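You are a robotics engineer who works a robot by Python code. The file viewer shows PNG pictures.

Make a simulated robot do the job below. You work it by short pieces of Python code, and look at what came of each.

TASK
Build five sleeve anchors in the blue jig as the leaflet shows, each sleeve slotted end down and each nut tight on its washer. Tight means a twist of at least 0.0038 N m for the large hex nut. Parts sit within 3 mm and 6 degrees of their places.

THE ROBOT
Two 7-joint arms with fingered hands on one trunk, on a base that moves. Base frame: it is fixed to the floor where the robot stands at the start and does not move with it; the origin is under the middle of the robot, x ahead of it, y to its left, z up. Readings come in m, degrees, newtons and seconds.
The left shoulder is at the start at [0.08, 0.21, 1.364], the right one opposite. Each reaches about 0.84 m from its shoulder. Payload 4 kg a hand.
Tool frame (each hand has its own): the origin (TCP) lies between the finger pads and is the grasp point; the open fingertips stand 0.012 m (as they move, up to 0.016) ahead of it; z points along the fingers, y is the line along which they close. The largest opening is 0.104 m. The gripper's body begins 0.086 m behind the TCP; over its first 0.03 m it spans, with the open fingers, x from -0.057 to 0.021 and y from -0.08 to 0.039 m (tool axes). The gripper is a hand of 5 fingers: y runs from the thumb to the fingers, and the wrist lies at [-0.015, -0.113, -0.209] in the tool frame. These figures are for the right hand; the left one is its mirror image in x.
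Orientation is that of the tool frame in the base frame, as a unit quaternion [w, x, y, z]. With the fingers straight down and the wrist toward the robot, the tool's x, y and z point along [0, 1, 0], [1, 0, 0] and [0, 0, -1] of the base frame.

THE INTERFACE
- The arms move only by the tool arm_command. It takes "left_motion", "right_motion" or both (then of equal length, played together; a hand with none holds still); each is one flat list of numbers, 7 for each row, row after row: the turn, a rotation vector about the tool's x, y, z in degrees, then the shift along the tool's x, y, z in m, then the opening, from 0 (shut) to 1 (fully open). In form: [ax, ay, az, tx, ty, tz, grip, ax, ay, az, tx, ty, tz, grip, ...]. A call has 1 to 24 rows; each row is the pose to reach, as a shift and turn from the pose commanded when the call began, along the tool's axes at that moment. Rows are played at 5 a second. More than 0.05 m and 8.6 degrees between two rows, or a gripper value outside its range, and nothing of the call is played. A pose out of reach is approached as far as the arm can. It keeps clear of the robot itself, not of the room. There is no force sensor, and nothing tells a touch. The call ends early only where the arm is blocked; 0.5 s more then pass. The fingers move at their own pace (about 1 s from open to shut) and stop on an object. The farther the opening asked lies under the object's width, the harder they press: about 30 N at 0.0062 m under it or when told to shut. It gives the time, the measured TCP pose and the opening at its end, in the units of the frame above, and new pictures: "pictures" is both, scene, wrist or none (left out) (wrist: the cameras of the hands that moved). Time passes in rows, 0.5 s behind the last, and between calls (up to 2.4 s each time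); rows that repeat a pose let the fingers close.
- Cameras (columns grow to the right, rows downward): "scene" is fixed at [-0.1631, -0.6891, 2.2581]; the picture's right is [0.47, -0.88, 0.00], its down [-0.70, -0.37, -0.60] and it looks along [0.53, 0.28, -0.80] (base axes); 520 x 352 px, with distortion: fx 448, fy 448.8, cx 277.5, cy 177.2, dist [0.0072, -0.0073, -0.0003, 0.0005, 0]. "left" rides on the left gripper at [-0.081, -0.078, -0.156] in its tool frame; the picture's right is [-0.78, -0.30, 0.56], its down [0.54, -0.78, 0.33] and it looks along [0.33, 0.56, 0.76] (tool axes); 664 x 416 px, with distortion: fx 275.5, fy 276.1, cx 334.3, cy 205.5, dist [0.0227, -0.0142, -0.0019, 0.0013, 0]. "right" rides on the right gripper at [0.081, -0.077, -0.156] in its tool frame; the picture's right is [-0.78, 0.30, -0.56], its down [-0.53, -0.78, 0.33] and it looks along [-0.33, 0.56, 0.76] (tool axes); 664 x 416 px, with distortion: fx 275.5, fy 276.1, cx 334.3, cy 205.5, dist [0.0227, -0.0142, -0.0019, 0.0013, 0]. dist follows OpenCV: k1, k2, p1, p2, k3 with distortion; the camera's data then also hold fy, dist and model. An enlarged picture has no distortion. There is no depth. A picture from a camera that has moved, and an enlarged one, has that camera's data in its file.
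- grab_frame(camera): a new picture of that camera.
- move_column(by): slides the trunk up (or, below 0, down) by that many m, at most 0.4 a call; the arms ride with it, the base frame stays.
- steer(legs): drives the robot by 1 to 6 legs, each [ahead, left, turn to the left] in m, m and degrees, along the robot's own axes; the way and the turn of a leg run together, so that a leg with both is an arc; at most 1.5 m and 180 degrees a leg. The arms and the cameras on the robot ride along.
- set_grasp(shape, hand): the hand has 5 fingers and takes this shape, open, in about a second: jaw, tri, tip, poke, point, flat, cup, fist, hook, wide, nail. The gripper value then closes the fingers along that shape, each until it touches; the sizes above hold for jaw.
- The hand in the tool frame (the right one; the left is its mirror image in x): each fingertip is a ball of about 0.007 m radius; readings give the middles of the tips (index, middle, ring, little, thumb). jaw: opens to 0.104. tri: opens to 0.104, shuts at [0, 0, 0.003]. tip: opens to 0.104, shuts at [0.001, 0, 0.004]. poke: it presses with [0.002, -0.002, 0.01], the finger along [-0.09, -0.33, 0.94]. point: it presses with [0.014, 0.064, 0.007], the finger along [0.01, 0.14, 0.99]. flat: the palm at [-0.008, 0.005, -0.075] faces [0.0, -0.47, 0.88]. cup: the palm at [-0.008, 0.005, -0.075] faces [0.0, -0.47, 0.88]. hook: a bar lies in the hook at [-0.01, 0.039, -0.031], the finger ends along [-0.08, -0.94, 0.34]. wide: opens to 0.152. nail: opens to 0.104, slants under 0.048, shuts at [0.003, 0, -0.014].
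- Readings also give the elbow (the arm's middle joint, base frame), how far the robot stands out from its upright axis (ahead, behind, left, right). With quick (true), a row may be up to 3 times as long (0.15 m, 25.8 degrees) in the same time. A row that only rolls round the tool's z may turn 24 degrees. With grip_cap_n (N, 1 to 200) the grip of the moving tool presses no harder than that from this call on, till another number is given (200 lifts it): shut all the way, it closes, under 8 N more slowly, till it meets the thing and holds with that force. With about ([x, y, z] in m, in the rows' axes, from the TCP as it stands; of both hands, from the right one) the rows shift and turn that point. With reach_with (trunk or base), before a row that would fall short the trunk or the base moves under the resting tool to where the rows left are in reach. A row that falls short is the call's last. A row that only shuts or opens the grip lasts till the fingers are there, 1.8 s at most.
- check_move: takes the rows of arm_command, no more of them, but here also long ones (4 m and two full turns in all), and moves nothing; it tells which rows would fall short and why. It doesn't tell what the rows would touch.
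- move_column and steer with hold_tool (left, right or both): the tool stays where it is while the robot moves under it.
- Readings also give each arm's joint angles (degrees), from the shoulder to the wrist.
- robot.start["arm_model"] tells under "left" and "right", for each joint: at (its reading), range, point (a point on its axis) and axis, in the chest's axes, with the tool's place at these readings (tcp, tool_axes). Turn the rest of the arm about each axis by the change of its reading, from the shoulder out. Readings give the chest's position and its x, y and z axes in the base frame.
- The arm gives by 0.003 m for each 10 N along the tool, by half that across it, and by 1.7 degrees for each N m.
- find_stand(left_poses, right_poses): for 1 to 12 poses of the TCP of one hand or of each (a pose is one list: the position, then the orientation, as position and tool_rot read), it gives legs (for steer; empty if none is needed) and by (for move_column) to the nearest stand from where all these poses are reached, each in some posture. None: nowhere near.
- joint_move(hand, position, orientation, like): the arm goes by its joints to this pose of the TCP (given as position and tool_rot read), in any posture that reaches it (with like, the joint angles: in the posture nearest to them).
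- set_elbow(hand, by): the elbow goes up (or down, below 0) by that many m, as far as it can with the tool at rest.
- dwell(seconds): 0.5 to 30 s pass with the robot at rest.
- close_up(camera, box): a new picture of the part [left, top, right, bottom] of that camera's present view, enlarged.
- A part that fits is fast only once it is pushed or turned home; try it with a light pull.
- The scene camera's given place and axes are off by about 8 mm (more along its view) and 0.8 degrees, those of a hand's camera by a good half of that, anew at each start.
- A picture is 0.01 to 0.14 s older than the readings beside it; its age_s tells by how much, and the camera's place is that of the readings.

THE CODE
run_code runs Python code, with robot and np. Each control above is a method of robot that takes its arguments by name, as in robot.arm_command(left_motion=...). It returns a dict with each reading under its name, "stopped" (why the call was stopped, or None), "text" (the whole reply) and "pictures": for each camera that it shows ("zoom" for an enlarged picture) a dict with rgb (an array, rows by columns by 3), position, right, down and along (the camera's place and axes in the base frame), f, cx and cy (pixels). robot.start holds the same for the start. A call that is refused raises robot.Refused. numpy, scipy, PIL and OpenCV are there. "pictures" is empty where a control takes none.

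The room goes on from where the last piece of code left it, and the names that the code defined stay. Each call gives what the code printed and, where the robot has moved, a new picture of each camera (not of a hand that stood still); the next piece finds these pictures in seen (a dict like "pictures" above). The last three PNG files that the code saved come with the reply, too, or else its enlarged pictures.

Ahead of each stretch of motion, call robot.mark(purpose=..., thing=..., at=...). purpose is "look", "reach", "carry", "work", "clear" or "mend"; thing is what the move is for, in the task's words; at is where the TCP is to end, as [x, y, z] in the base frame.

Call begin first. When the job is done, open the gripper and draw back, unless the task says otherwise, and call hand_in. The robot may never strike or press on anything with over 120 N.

Request:
begin()

```text
The code runs in /workdir/runs/start0.
time_s: 0.0
left_position: [0.5893, 0.0556, 1.1175]
left_tool_rot: [0.0, 0.707, 0.707, -0.001]
left_grip_width: 0.1034
left_shape: jaw
left_fingertips: [[-0.0057, 0.0577, 0.0029], [0.0106, 0.0598, 0.0038], [0.0275, 0.0601, 0.0], [0.0427, 0.057, -0.0191], [0.0004, -0.059, 0.0021]]
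left_joint angles: [-15.2, 43.1, -6.3, 84.1, -8.3, -92.1, 18.2]
left_elbow: [0.2648, 0.1604, 1.1325]
right_position: [0.3257, -0.2764, 1.1093]
right_tool_rot: [-0.001, 0.707, 0.707, 0.0]
right_grip_width: 0.1038
right_shape: jaw
right_fingertips: [[0.0057, 0.0576, 0.0033], [-0.0114, 0.0593, 0.0041], [-0.0275, 0.059, 0.0002], [-0.0432, 0.0566, -0.019], [0.0005, -0.058, 0.0019]]
right_joint angles: [12.3, 3.0, 20.0, 141.5, 19.2, -110.9, -20.2]
right_elbow: [0.0811, -0.2047, 1.0626]
trunk travel left (down, up): [-0.739, 0.101]
robot x, y, heading: [0.0027, 0.0005, -0.3]
stands out: [0.666, 0.27, 0.289, 0.339]
chest position: [0.0029, -0.0011, 1.3633]
chest axes: [[1.0, 0.0, -0.0021], [0.0, 1.0, 0.0005], [0.0021, -0.0005, 1.0]]
at 0 s; pictures: scene, right, left
```

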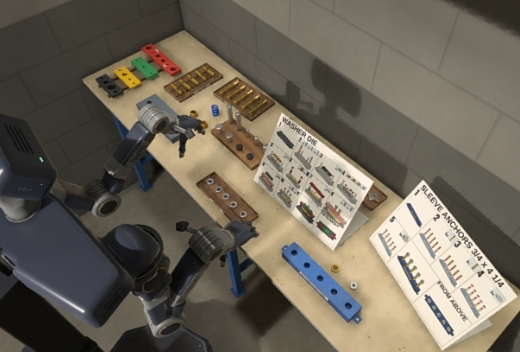

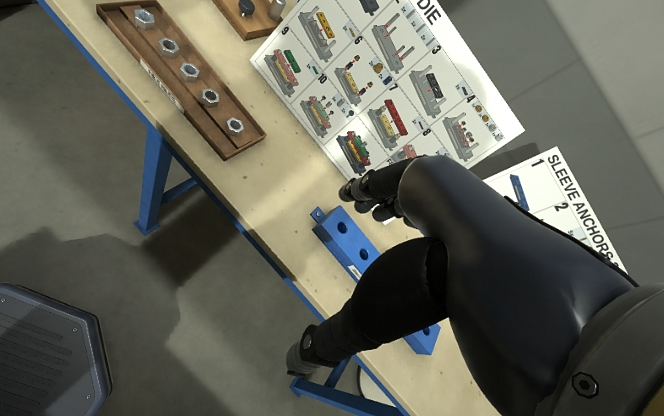

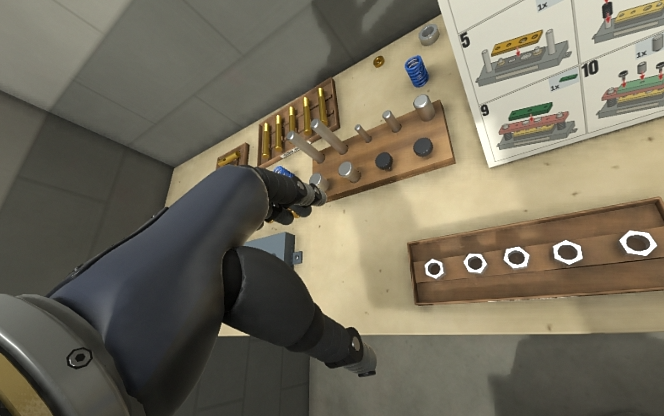

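```python
import numpy as np, json
from PIL import Image
print(robot.start.keys())
for k,v in robot.start.items():
    if k not in ('pictures','text'): print(k, v)
def save(p,name): Image.fromarray(p['rgb']).save(name)
r=robot.close_up(camera='scene', box=[365,170,520,352]); p=r['pictures']['zoom']; print(p['rgb'].shape, {k:v for k,v in p.items() if k!='rgb'}); save(p,'a.png')
r=robot.close_up(camera='scene', box=[80,30,290,190]); p=r['pictures']['zoom']; save(p,'b.png')
r=robot.close_up(camera='scene', box=[180,150,400,330]); p=r['pictures']['zoom']; save(p,'c.png')
```

```text
dict_keys(['stopped', 'text', 'time_s', 'left_position', 'left_tool_rot', 'left_grip_width', 'left_shape', 'left_fingertips', 'left_joint angles', 'left_elbow', 'right_position', 'right_tool_rot', 'right_grip_width', 'right_shape', 'right_fingertips', 'right_joint angles', 'right_elbow', 'trunk travel left (down, up)', 'robot x, y, heading', 'stands out', 'chest position', 'chest axes', 'pictures', 'arm_model'])
stopped None
time_s 0.0
left_position [0.5893, 0.0556, 1.1175]
left_tool_rot [0.0, 0.707, 0.707, -0.001]
left_grip_width 0.1034
left_shape jaw
left_fingertips [[-0.0057, 0.0577, 0.0029], [0.0106, 0.0598, 0.0038], [0.0275, 0.0601, 0.0], [0.0427, 0.057, -0.0191], [0.0004, -0.059, 0.0021]]
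left_joint angles [-15.2, 43.1, -6.3, 84.1, -8.3, -92.1, 18.2]
left_elbow [0.2648, 0.1604, 1.1325]
right_position [0.3257, -0.2764, 1.1093]
right_tool_rot [-0.001, 0.707, 0.707, 0.0]
right_grip_width 0.1038
right_shape jaw
right_fingertips [[0.0057, 0.0576, 0.0033], [-0.0114, 0.0593, 0.0041], [-0.0275, 0.059, 0.0002], [-0.0432, 0.0566, -0.019], [0.0005, -0.058, 0.0019]]
right_joint angles [12.3, 3.0, 20.0, 141.5, 19.2, -110.9, -20.2]
right_elbow [0.0811, -0.2047, 1.0626]
trunk travel left (down, up) [-0.739, 0.101]
robot x, y, heading [0.0027, 0.0005, -0.3]
stands out [0.666, 0.27, 0.289, 0.339]
chest position [0.0029, -0.0011, 1.3633]
chest axes [[1.0, 0.0, -0.0021], [0.0, 1.0, 0.0005], [0.0021, -0.0005, 1.0]]
arm_model {'left': {'at': [-15.21, 43.13, -6.27, 84.07, -8.28, -92.06, 18.22], 'range': [[-107.0, 107.0], [-66.0, 124.0], [-147.0, 147.0], [2.0, 147.0], [-164.0, 164.0], [-115.0, 115.0], [-172.0, 172.0]], 'point': [[0.0769, 0.2107, 0.0702], [0.0771, 0.2107, 0.0002], [0.1366, 0.1945, -0.0654], [0.2621, 0.1627, -0.2319], [0.3208, 0.1357, -0.1582], [0.4707, 0.072, -0.0353], [0.513, 0.072, -0.0911]], 'axis': [[-0.0021, 0.0005, 1.0], [-0.2623, -0.965, -0.0001], [-0.6613, 0.1797, 0.7283], [-0.3374, -0.9384, -0.0749], [-0.7346, 0.3122, -0.6024], [-0.2492, -0.9499, -0.1885], [-0.6042, 0.0004, 0.7968]], 'slides': [False, False, False, False, False, False, False], 'tcp': [0.5848, 0.0569, -0.2442], 'tool_axes': [[0.0001, 1.0, -0.0004], [1.0, -0.0001, 0.003], [0.003, -0.0004, -1.0]]}, 'right': {'at': [12.27, 3.02, 20.03, 141.52, 19.24, -110.86, -20.2], 'range': [[-107.0, 107.0], [-66.0, 124.0], [-147.0, 147.0], [2.0, 147.0], [-164.0, 164.0], [-115.0, 115.0], [-172.0, 172.0]], 'point': [[0.0769, -0.2093, 0.0704], [0.0771, -0.2093, 0.0004], [0.0819, -0.2104, -0.0895], [0.0763,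 -0.2021, -0.3002], [0.1088, -0.2247, -0.2105], [0.2074, -0.2906, -0.0445], [0.2497, -0.2906, -0.1002]], 'axis': [[0.0021, -0.0005, -1.0], [-0.2125, -0.9772, 0.0], [0.0536, -0.0117, -0.9985], [-0.5338, -0.8454, -0.0188], [0.4831, -0.3231, 0.8138], [-0.2753, -0.9383, -0.2091], [0.6046, 0.0001, -0.7965]], 'slides': [False, False, False, False, False, False, False], 'tcp': [0.3216, -0.2755, -0.2533], 'tool_axes': [[0.0002, 1.0, 0.0003], [1.0, -0.0002, 0.0035], [0.0035, 0.0003, -1.0]]}}
(353, 520, 3) {'position': array([-0.1631, -0.6891,  2.2581]), 'right': array([ 0.4691, -0.8832,  0.    ]), 'down': array([-0.7039, -0.3739, -0.604 ]), 'along': array([ 0.5334,  0.2833, -0.797 ]), 'f': 871.7, 'cx': -23.3, 'cy': 13.8, 'age_s': 0.096}
at 0 s; pictures: a.png, b.png, c.png
```

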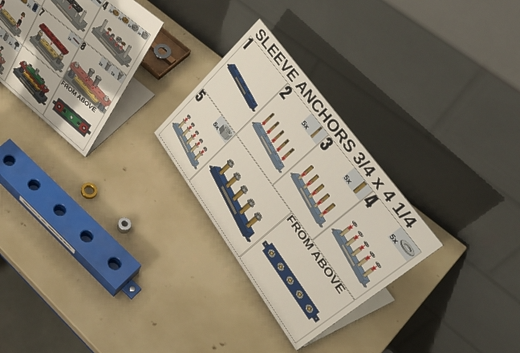

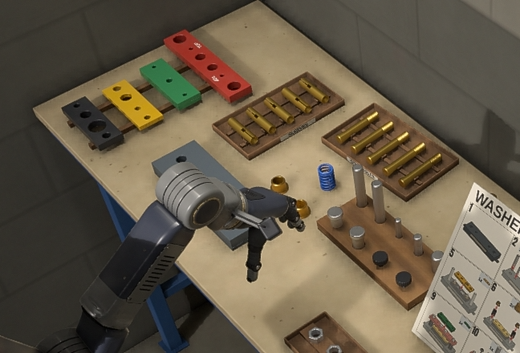

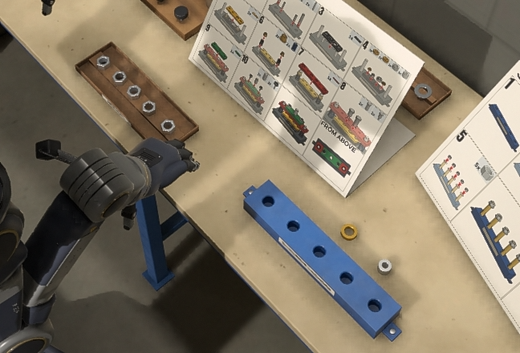

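```python
def zoom(cam,box,name,up=2):
    r=robot.close_up(camera=cam, box=box); p=r['pictures']['zoom']
    im=Image.fromarray(p['rgb']); 
    if up!=1: im=im.resize((im.width*up,im.height*up),Image.LANCZOS)
    im.save(name); return p
z1=zoom('scene',[395,195,480,253],'a.png')
z2=zoom('scene',[420,240,510,300],'b.png')
z3=zoom('scene',[370,215,455,300],'c.png')
```

```text
at 0 s; pictures: a.png, b.png, c.png
```

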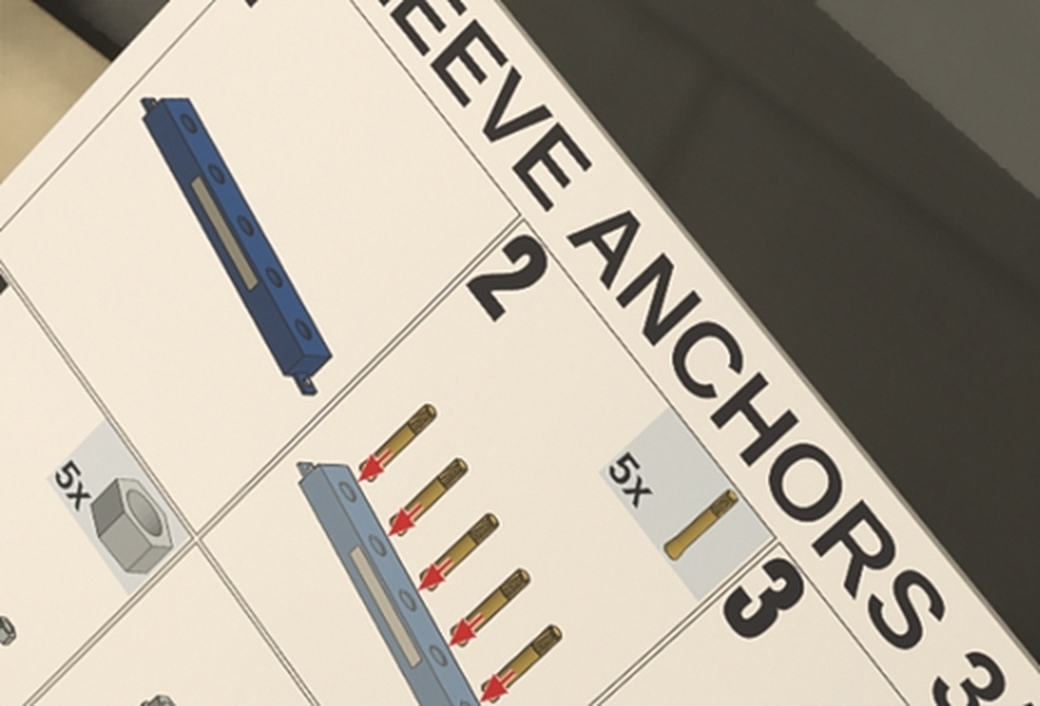

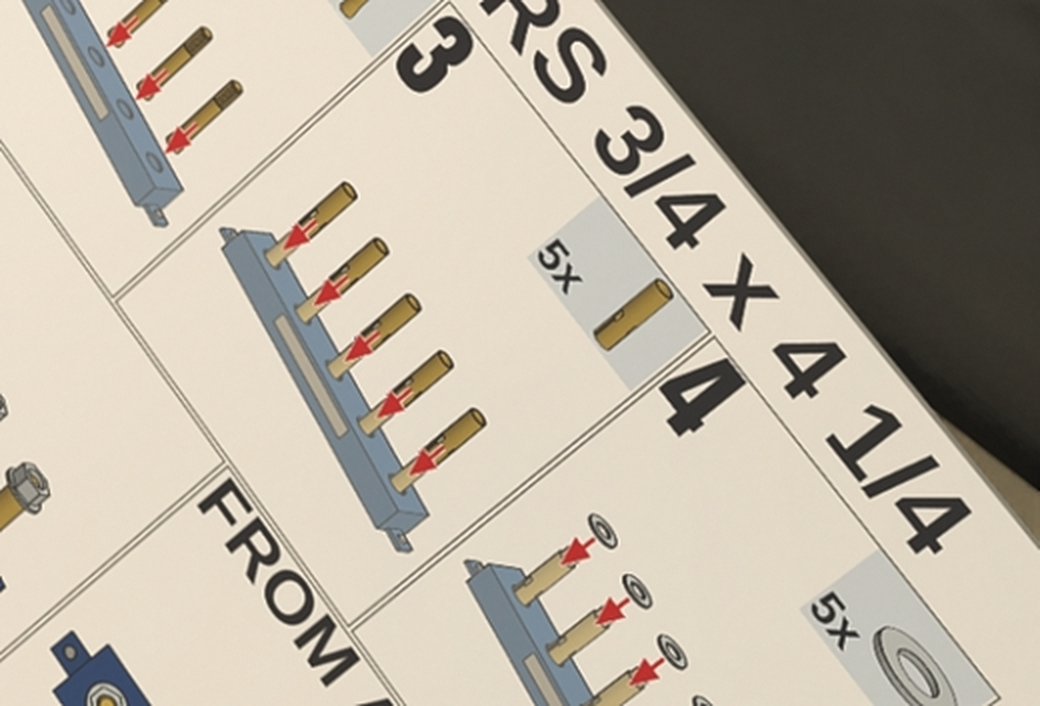

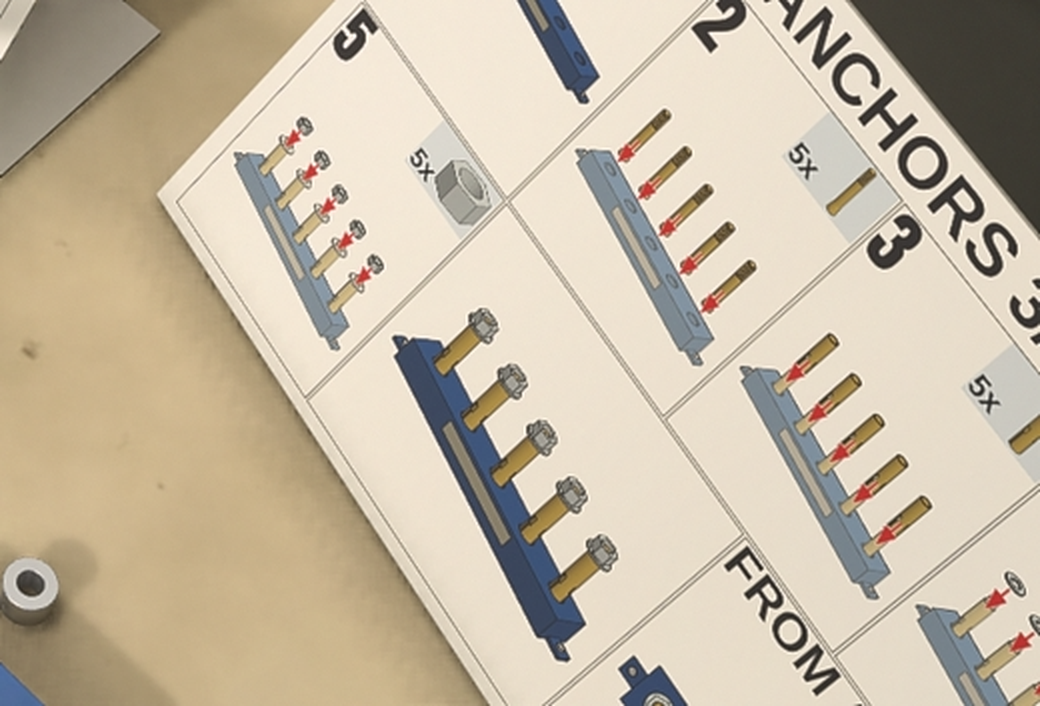

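```python
z1=zoom('scene',[158,55,228,105],'a.png')
z2=zoom('scene',[208,73,280,123],'b.png')
z3=zoom('scene',[335,165,405,220],'c.png')
```

```text
at 0 s; pictures: a.png, b.png, c.png
```

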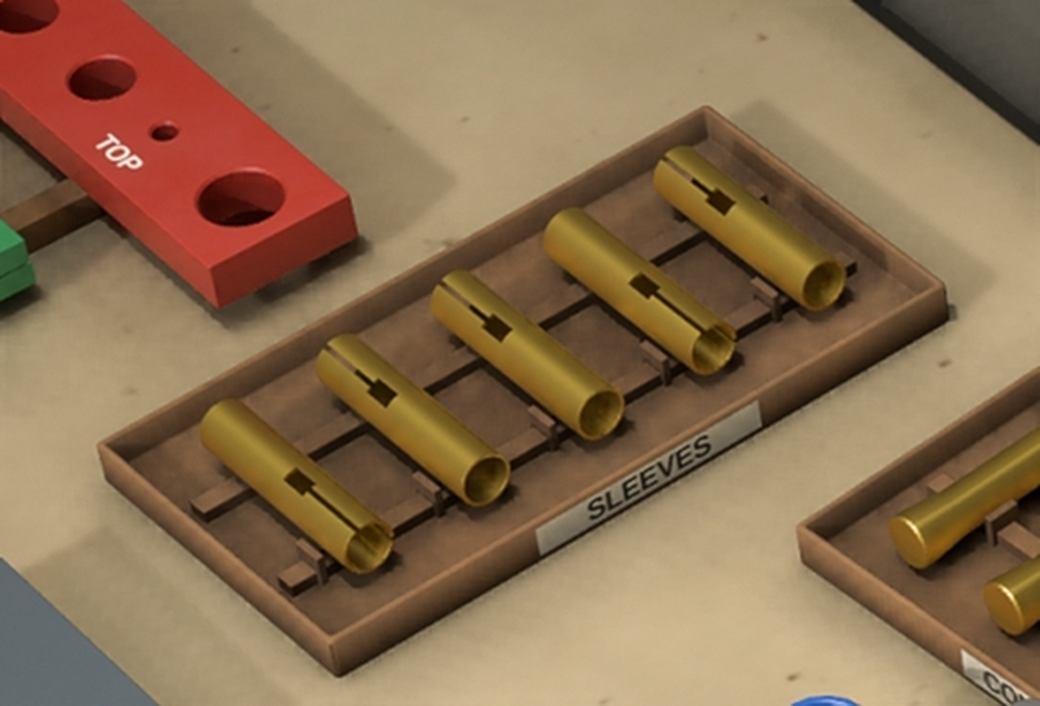

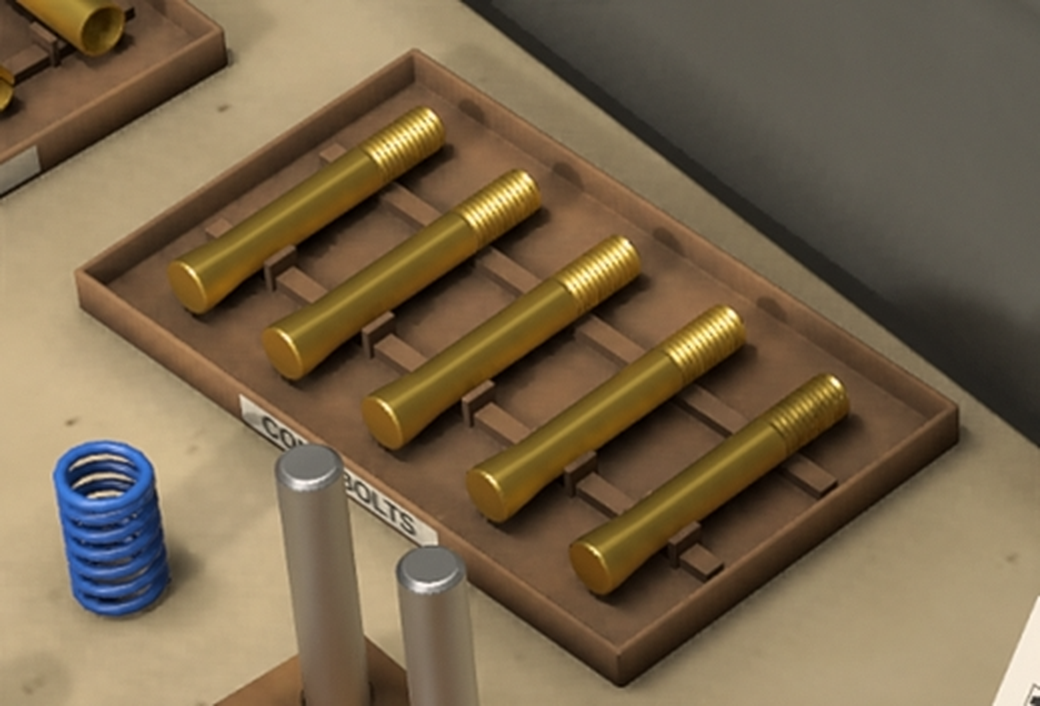

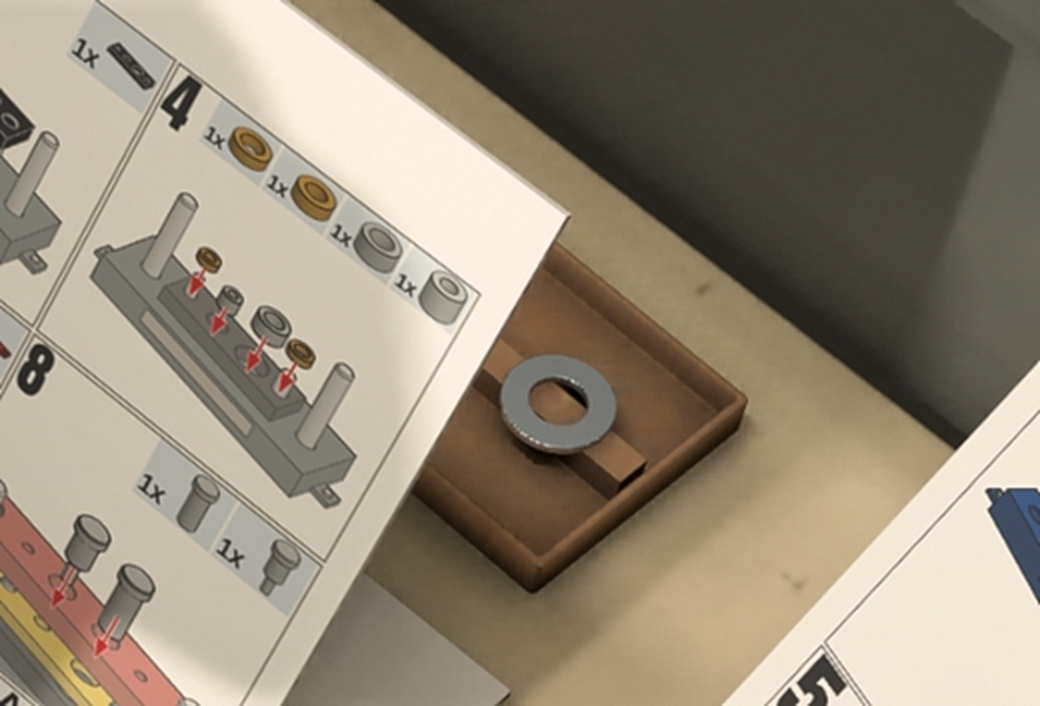

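```python
z4=zoom('scene',[270,235,375,330],'a.png')
z5=zoom('scene',[190,165,270,230],'b.png')
z6=zoom('scene',[395,250,465,345],'c.png')
```

```text
at 0 s; pictures: a.png, b.png, c.png
```

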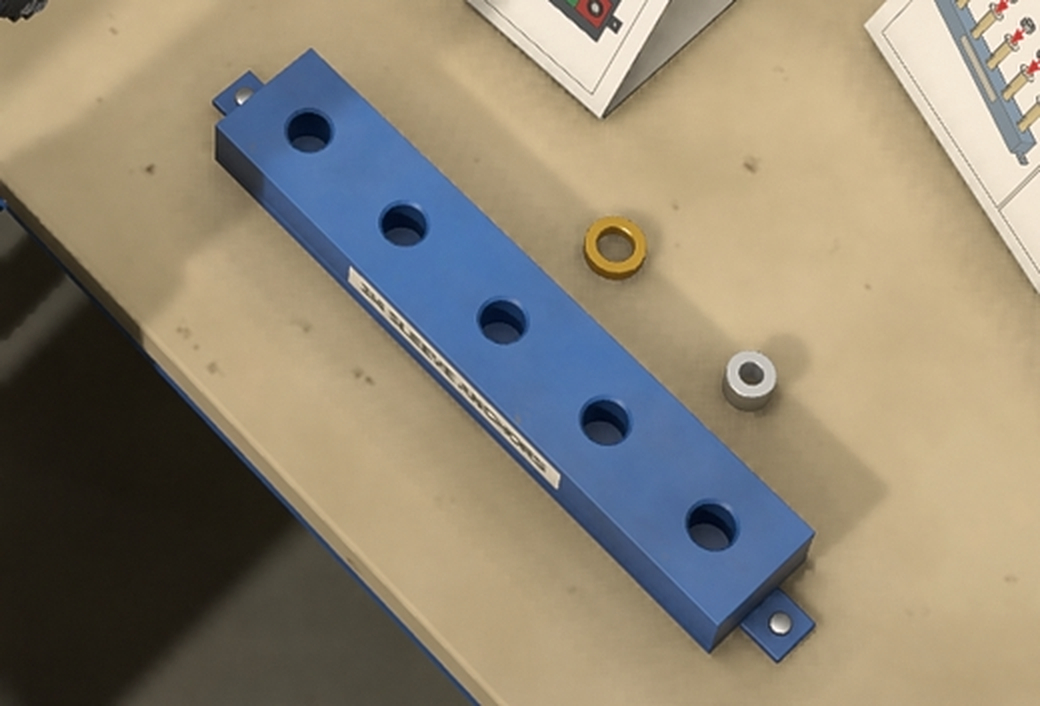

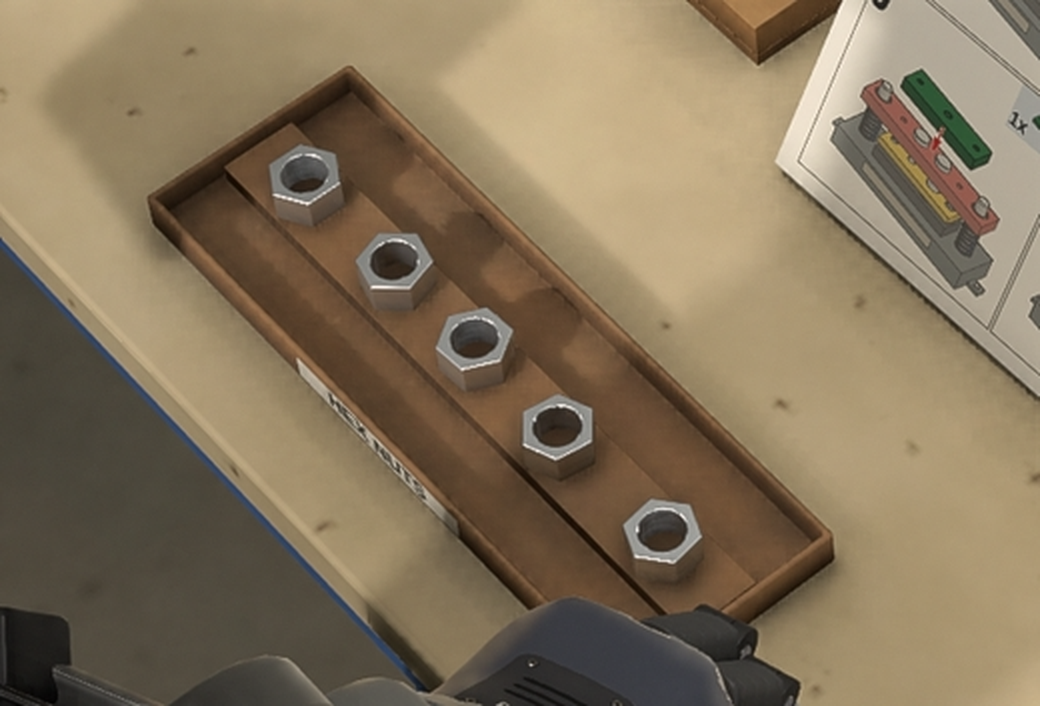

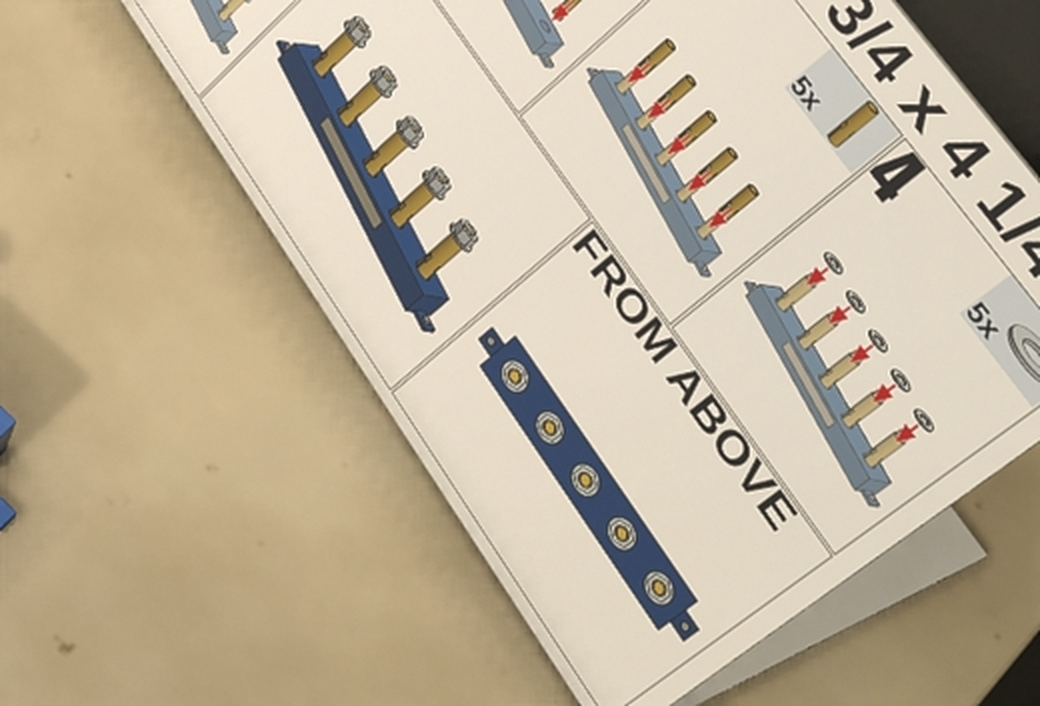

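```python
import cv2
from scipy.spatial.transform import Rotation as Rot
for c,p in robot.start['pictures'].items(): print(c,{k:v for k,v in p.items() if k!='rgb'}, p['rgb'].shape)
for z in (z1,z4): print({k:v for k,v in z.items() if k!='rgb'}, z['rgb'].shape)
zl1=zoom('left',[400,180,664,345],'a.png')
zr1=zoom('right',[90,0,290,170],'b.png')
zr2=zoom('right',[290,190,470,370],'c.png')
print(zl1['rgb'].shape, zr1['rgb'].shape, zr2['rgb'].shape)
```

```text
scene {'position': array([-0.1631, -0.6891,  2.2581]), 'right': array([ 0.4691, -0.8832,  0.    ]), 'down': array([-0.7039, -0.3739, -0.604 ]), 'along': array([ 0.5334,  0.2833, -0.797 ]), 'f': 448.0, 'cx': 277.5, 'cy': 177.2, 'fy': 448.8, 'dist': array([ 0.0072, -0.0073, -0.0003,  0.0005,  0.    ]), 'model': 'radial', 'age_s': 0.096} (352, 520, 3)
right {'position': array([ 0.2491, -0.1959,  1.2638]), 'right': array([ 0.2957, -0.7765,  0.5564]), 'down': array([-0.7776, -0.534 , -0.3319]), 'along': array([ 0.5549, -0.3345, -0.7617]), 'f': 275.5, 'cx': 334.3, 'cy': 205.5, 'fy': 276.1, 'dist': array([ 0.0227, -0.0142, -0.0019,  0.0013,  0.    ]), 'model': 'radial', 'age_s': 0.078} (416, 664, 3)
left {'position': array([ 0.5126, -0.0258,  1.2738]), 'right': array([-0.2973, -0.7764, -0.5558]), 'down': array([-0.7776,  0.5346, -0.3308]), 'along': array([ 0.5539,  0.3338, -0.7628]), 'f': 275.5, 'cx': 334.3, 'cy': 205.5, 'fy': 276.1, 'dist': array([ 0.0227, -0.0142, -0.0019,  0.0013,  0.    ]), 'model': 'radial', 'age_s': 0.099} (416, 664, 3)
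{'position': array([-0.1631, -0.6891,  2.2581]), 'right': array([ 0.4691, -0.8832,  0.    ]), 'down': array([-0.7039, -0.3739, -0.604 ]), 'along': array([ 0.5334,  0.2833, -0.797 ]), 'f': 3170.7, 'cx': 857.5, 'cy': 862.8, 'age_s': 0.096} (353, 520, 3)
{'position': array([-0.1631, -0.6891,  2.2581]), 'right': array([ 0.4691, -0.8832,  0.    ]), 'down': array([-0.7039, -0.3739, -0.604 ]), 'along': array([ 0.5334,  0.2833, -0.797 ]), 'f': 1669.0, 'cx': 92.3, 'cy': -214.8, 'age_s': 0.096} (353, 520, 3)
(415, 664, 3) (415, 664, 3) (415, 664, 3)
at 0 s; pictures: a.png, b.png, c.png
```

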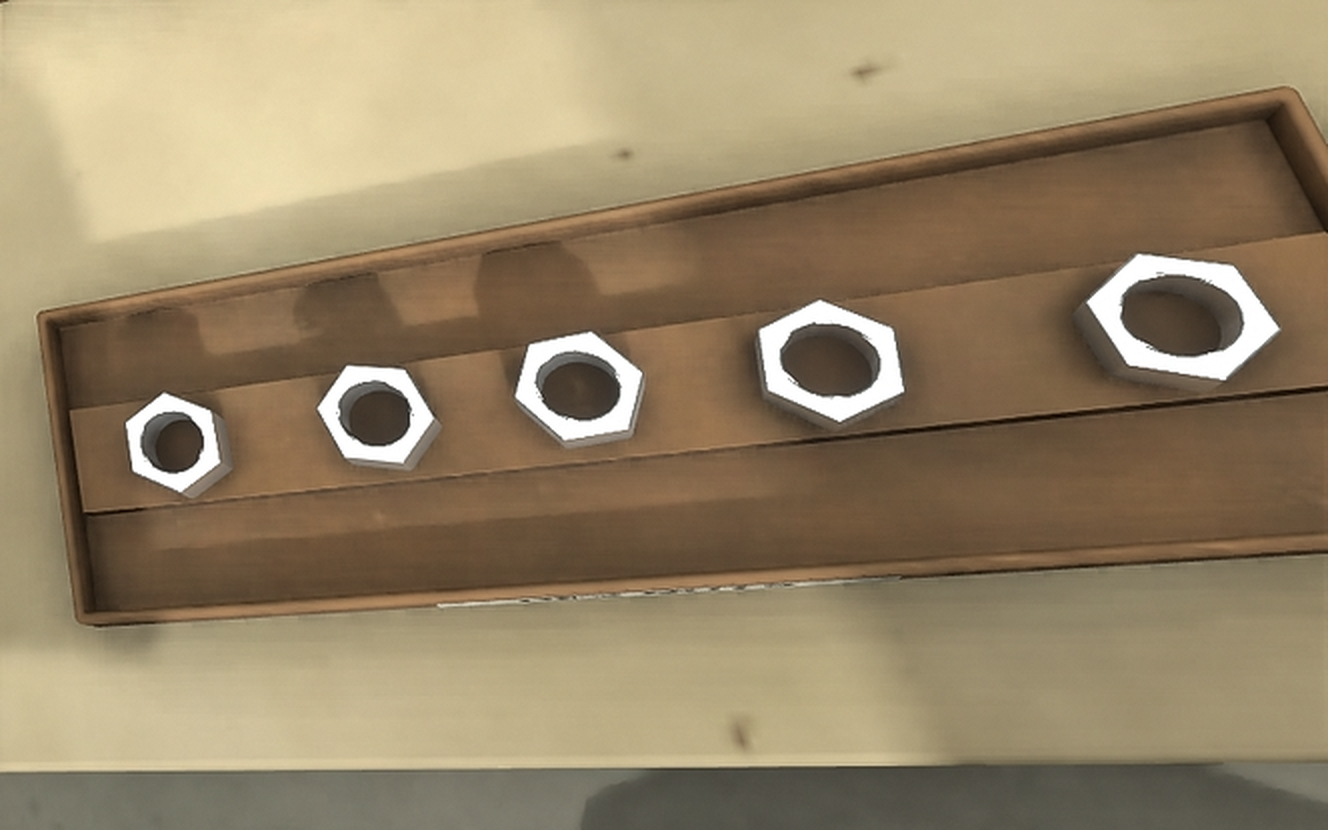

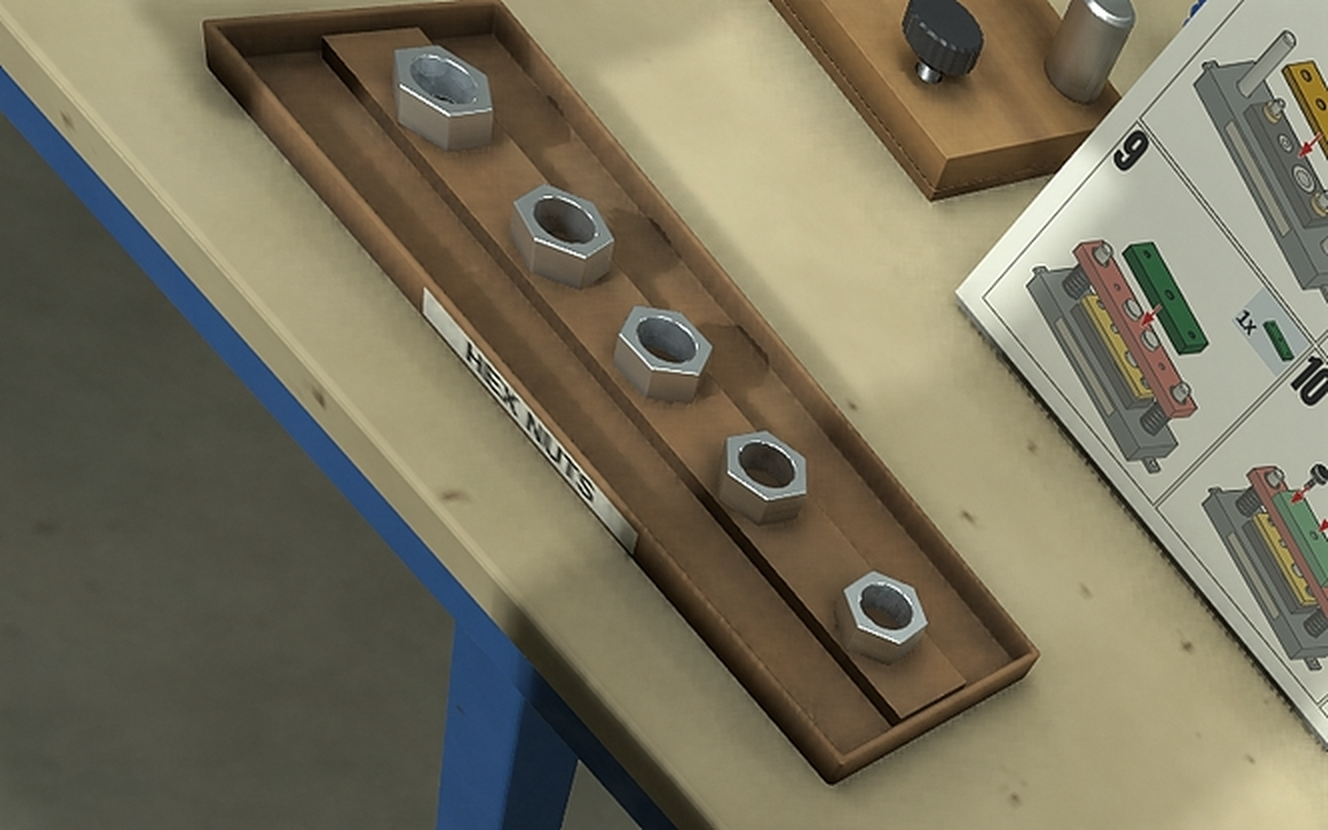

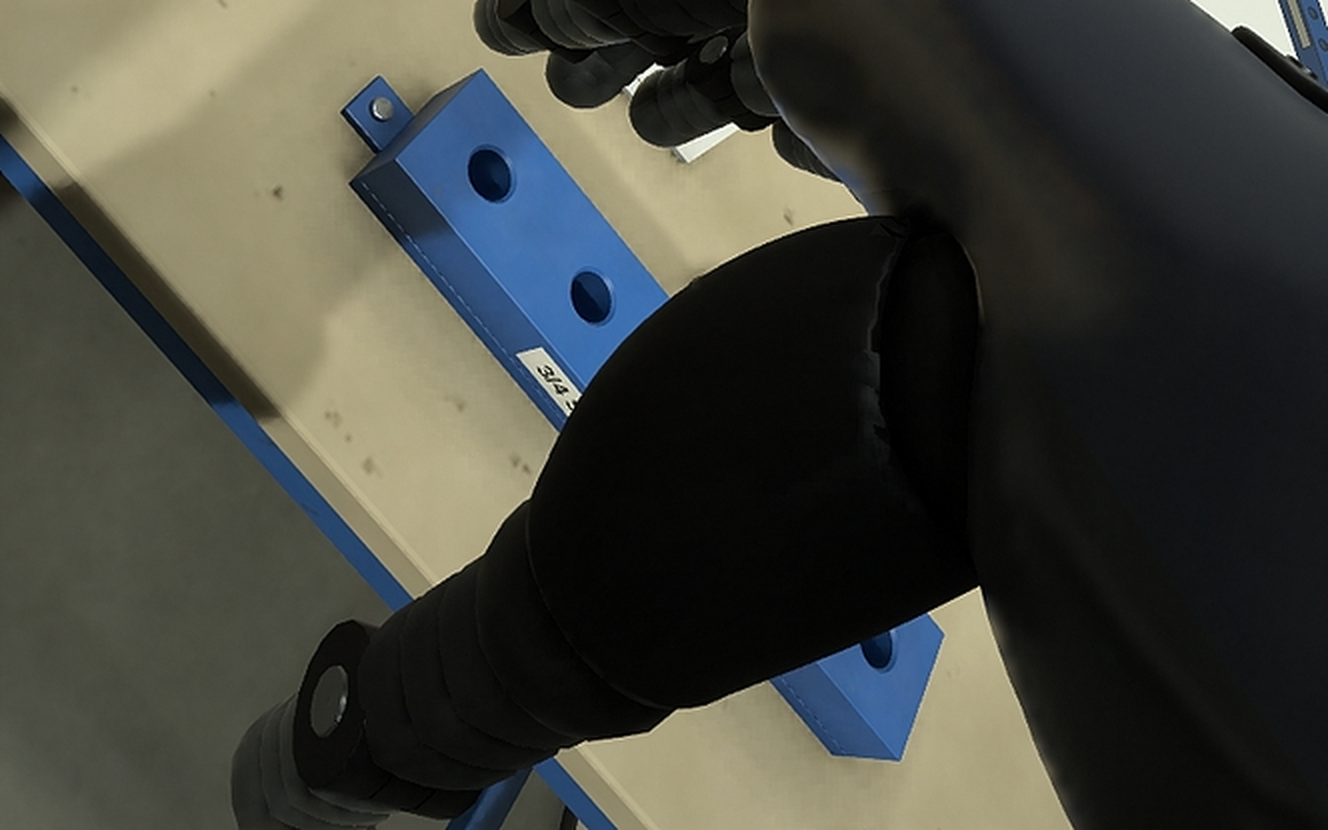

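```python
def ray(p,u,v,up=1):
    u=(u+0.5)/up-0.5; v=(v+0.5)/up-0.5
    f=p['f']; fy=p.get('fy',f)
    if 'dist' in p:
        K=np.array([[f,0,p['cx']],[0,fy,p['cy']],[0,0,1.]])
        x,y=cv2.undistortPoints(np.array([[[u,v]]],float),K,np.array(p['dist'],float))[0,0]
    else:
        x=(u-p['cx'])/f; y=(v-p['cy'])/fy
    d=x*np.array(p['right'])+y*np.array(p['down'])+np.array(p['along'])
    return np.array(p['position'],float), d/np.linalg.norm(d)
def proj(p,X,up=1):
    X=np.atleast_2d(np.array(X,float))-np.array(p['position'])
    x=X@np.array(p['right']); y=X@np.array(p['down']); z=X@np.array(p['along'])
    x=x/z;y=y/z
    if 'dist' in p:
        k1,k2,p1,p2,k3=p['dist']; r2=x*x+y*y; s=1+k1*r2+k2*r2*r2+k3*r2**3
        x,y=x*s+2*p1*x*y+p2*(r2+2*x*x), y*s+p1*(r2+2*y*y)+2*p2*x*y
    u=x*p['f']+p['cx']; v=y*p.get('fy',p['f'])+p['cy']
    return np.c_[(u+0.5)*up-0.5,(v+0.5)*up-0.5]
def onz(p,u,v,z,up=1):
    o,d=ray(p,u,v,up); return o+d*(z-o[2])/d[2]
def tri(rays):
    A=np.zeros((3,3));b=np.zeros(3)
    for o,d in rays:
        M=np.eye(3)-np.outer(d,d);A+=M;b+=M@o
    X=np.linalg.solve(A,b)
    return X,[round(float(np.linalg.norm(np.cross(X-o,d)))*1000,1) for o,d in rays]
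np.set_printoptions(precision=4,suppress=True,linewidth=160)
S=[(305,174),(394,260),(474,334),(558,423),(661,528)]
L=[(173,440),(377,412),(579,384),(829,359),(1182,315)]
R=[(443,80),(563,218),(664,339),(765,464),(885,606)]
for s,l,r_ in zip(S,L,R):
    print(tri([ray(z5,*s,2),ray(zl1,*l,2),ray(zr1,*r_,2)]), tri([ray(zl1,*l,2),ray(zr1,*r_,2)]))
print('jig')
for s,r_ in [((309,131),(491,174)),((403,223),(593,297)),((311,48),(482,68)),((217,123),(394,158)),((217,160),(350,183)),((814,535),(944,636)),((714,624),(902,760)),((711,653),(832,754))]:
    print(tri([ray(z4,*s,2),ray(zr2,*r_,2)]))
print('table spots')
print(tri([ray(z5,322,525,2),ray(zl1,740,733,2),ray(zr1,455,496,2)]))
print(tri([ray(z5,665,325,2),ray(zl1,624,154,2),ray(zr1,852,405,2)]))
print(tri([ray(z5,781,404,2),ray(zl1,865,71,2),ray(zr1,967,516,2)]))
```

```text
(array([0.6226, 0.0362, 0.8721]), [12.4, 7.7, 5.9]) (array([0.6159, 0.0391, 0.8809]), [1.5, 1.5])
(array([ 0.606 , -0.0127,  0.8714]), [11.5, 7.3, 6.2]) (array([ 0.5988, -0.0097,  0.8818]), [1.5, 1.5])
(array([ 0.5919, -0.0552,  0.8701]), [10.6, 7.3, 5.6]) (array([ 0.5846, -0.0519,  0.8801]), [1.4, 1.4])
(array([ 0.5744, -0.1006,  0.8692]), [10.0, 7.4, 5.4]) (array([ 0.5673, -0.0965,  0.8795]), [1.7, 1.7])
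(array([ 0.5543, -0.155 ,  0.8698]), [8.7, 7.0, 4.9]) (array([ 0.548 , -0.1502,  0.8796]), [1.7, 1.7])
jig
(array([ 0.5047, -0.3992,  0.8706]), [0.5, 0.5])
(array([ 0.4806, -0.4586,  0.8747]), [1.0, 1.0])
(array([ 0.5455, -0.38  ,  0.8695]), [0.4, 0.4])
(array([ 0.4893, -0.3591,  0.8673]), [1.1, 1.1])
(array([ 0.4889, -0.3597,  0.8322]), [0.7, 0.7])
(array([ 0.4297, -0.6765,  0.8794]), [1.0, 1.0])
(array([ 0.3727, -0.6537,  0.8827]), [1.2, 1.2])
(array([ 0.3741, -0.6563,  0.8449]), [2.3, 2.3])
table spots
(array([ 0.5128, -0.0407,  0.8473]), [10.8, 7.5, 4.3])
(array([ 0.6455, -0.1004,  0.8393]), [8.7, 6.8, 6.2])
(array([ 0.6356, -0.1546,  0.8392]), [7.7, 6.5, 5.9])
at 0 s; pictures: none, as the robot has not moved
```

```python
import time
zl2=zoom('left',[205,70,365,200],'a.png')
zl3=zoom('left',[290,10,510,200],'b.png')
z7=zoom('scene',[195,95,290,175],'c.png')
```

```text
at 0 s; pictures: a.png, b.png, c.png
```

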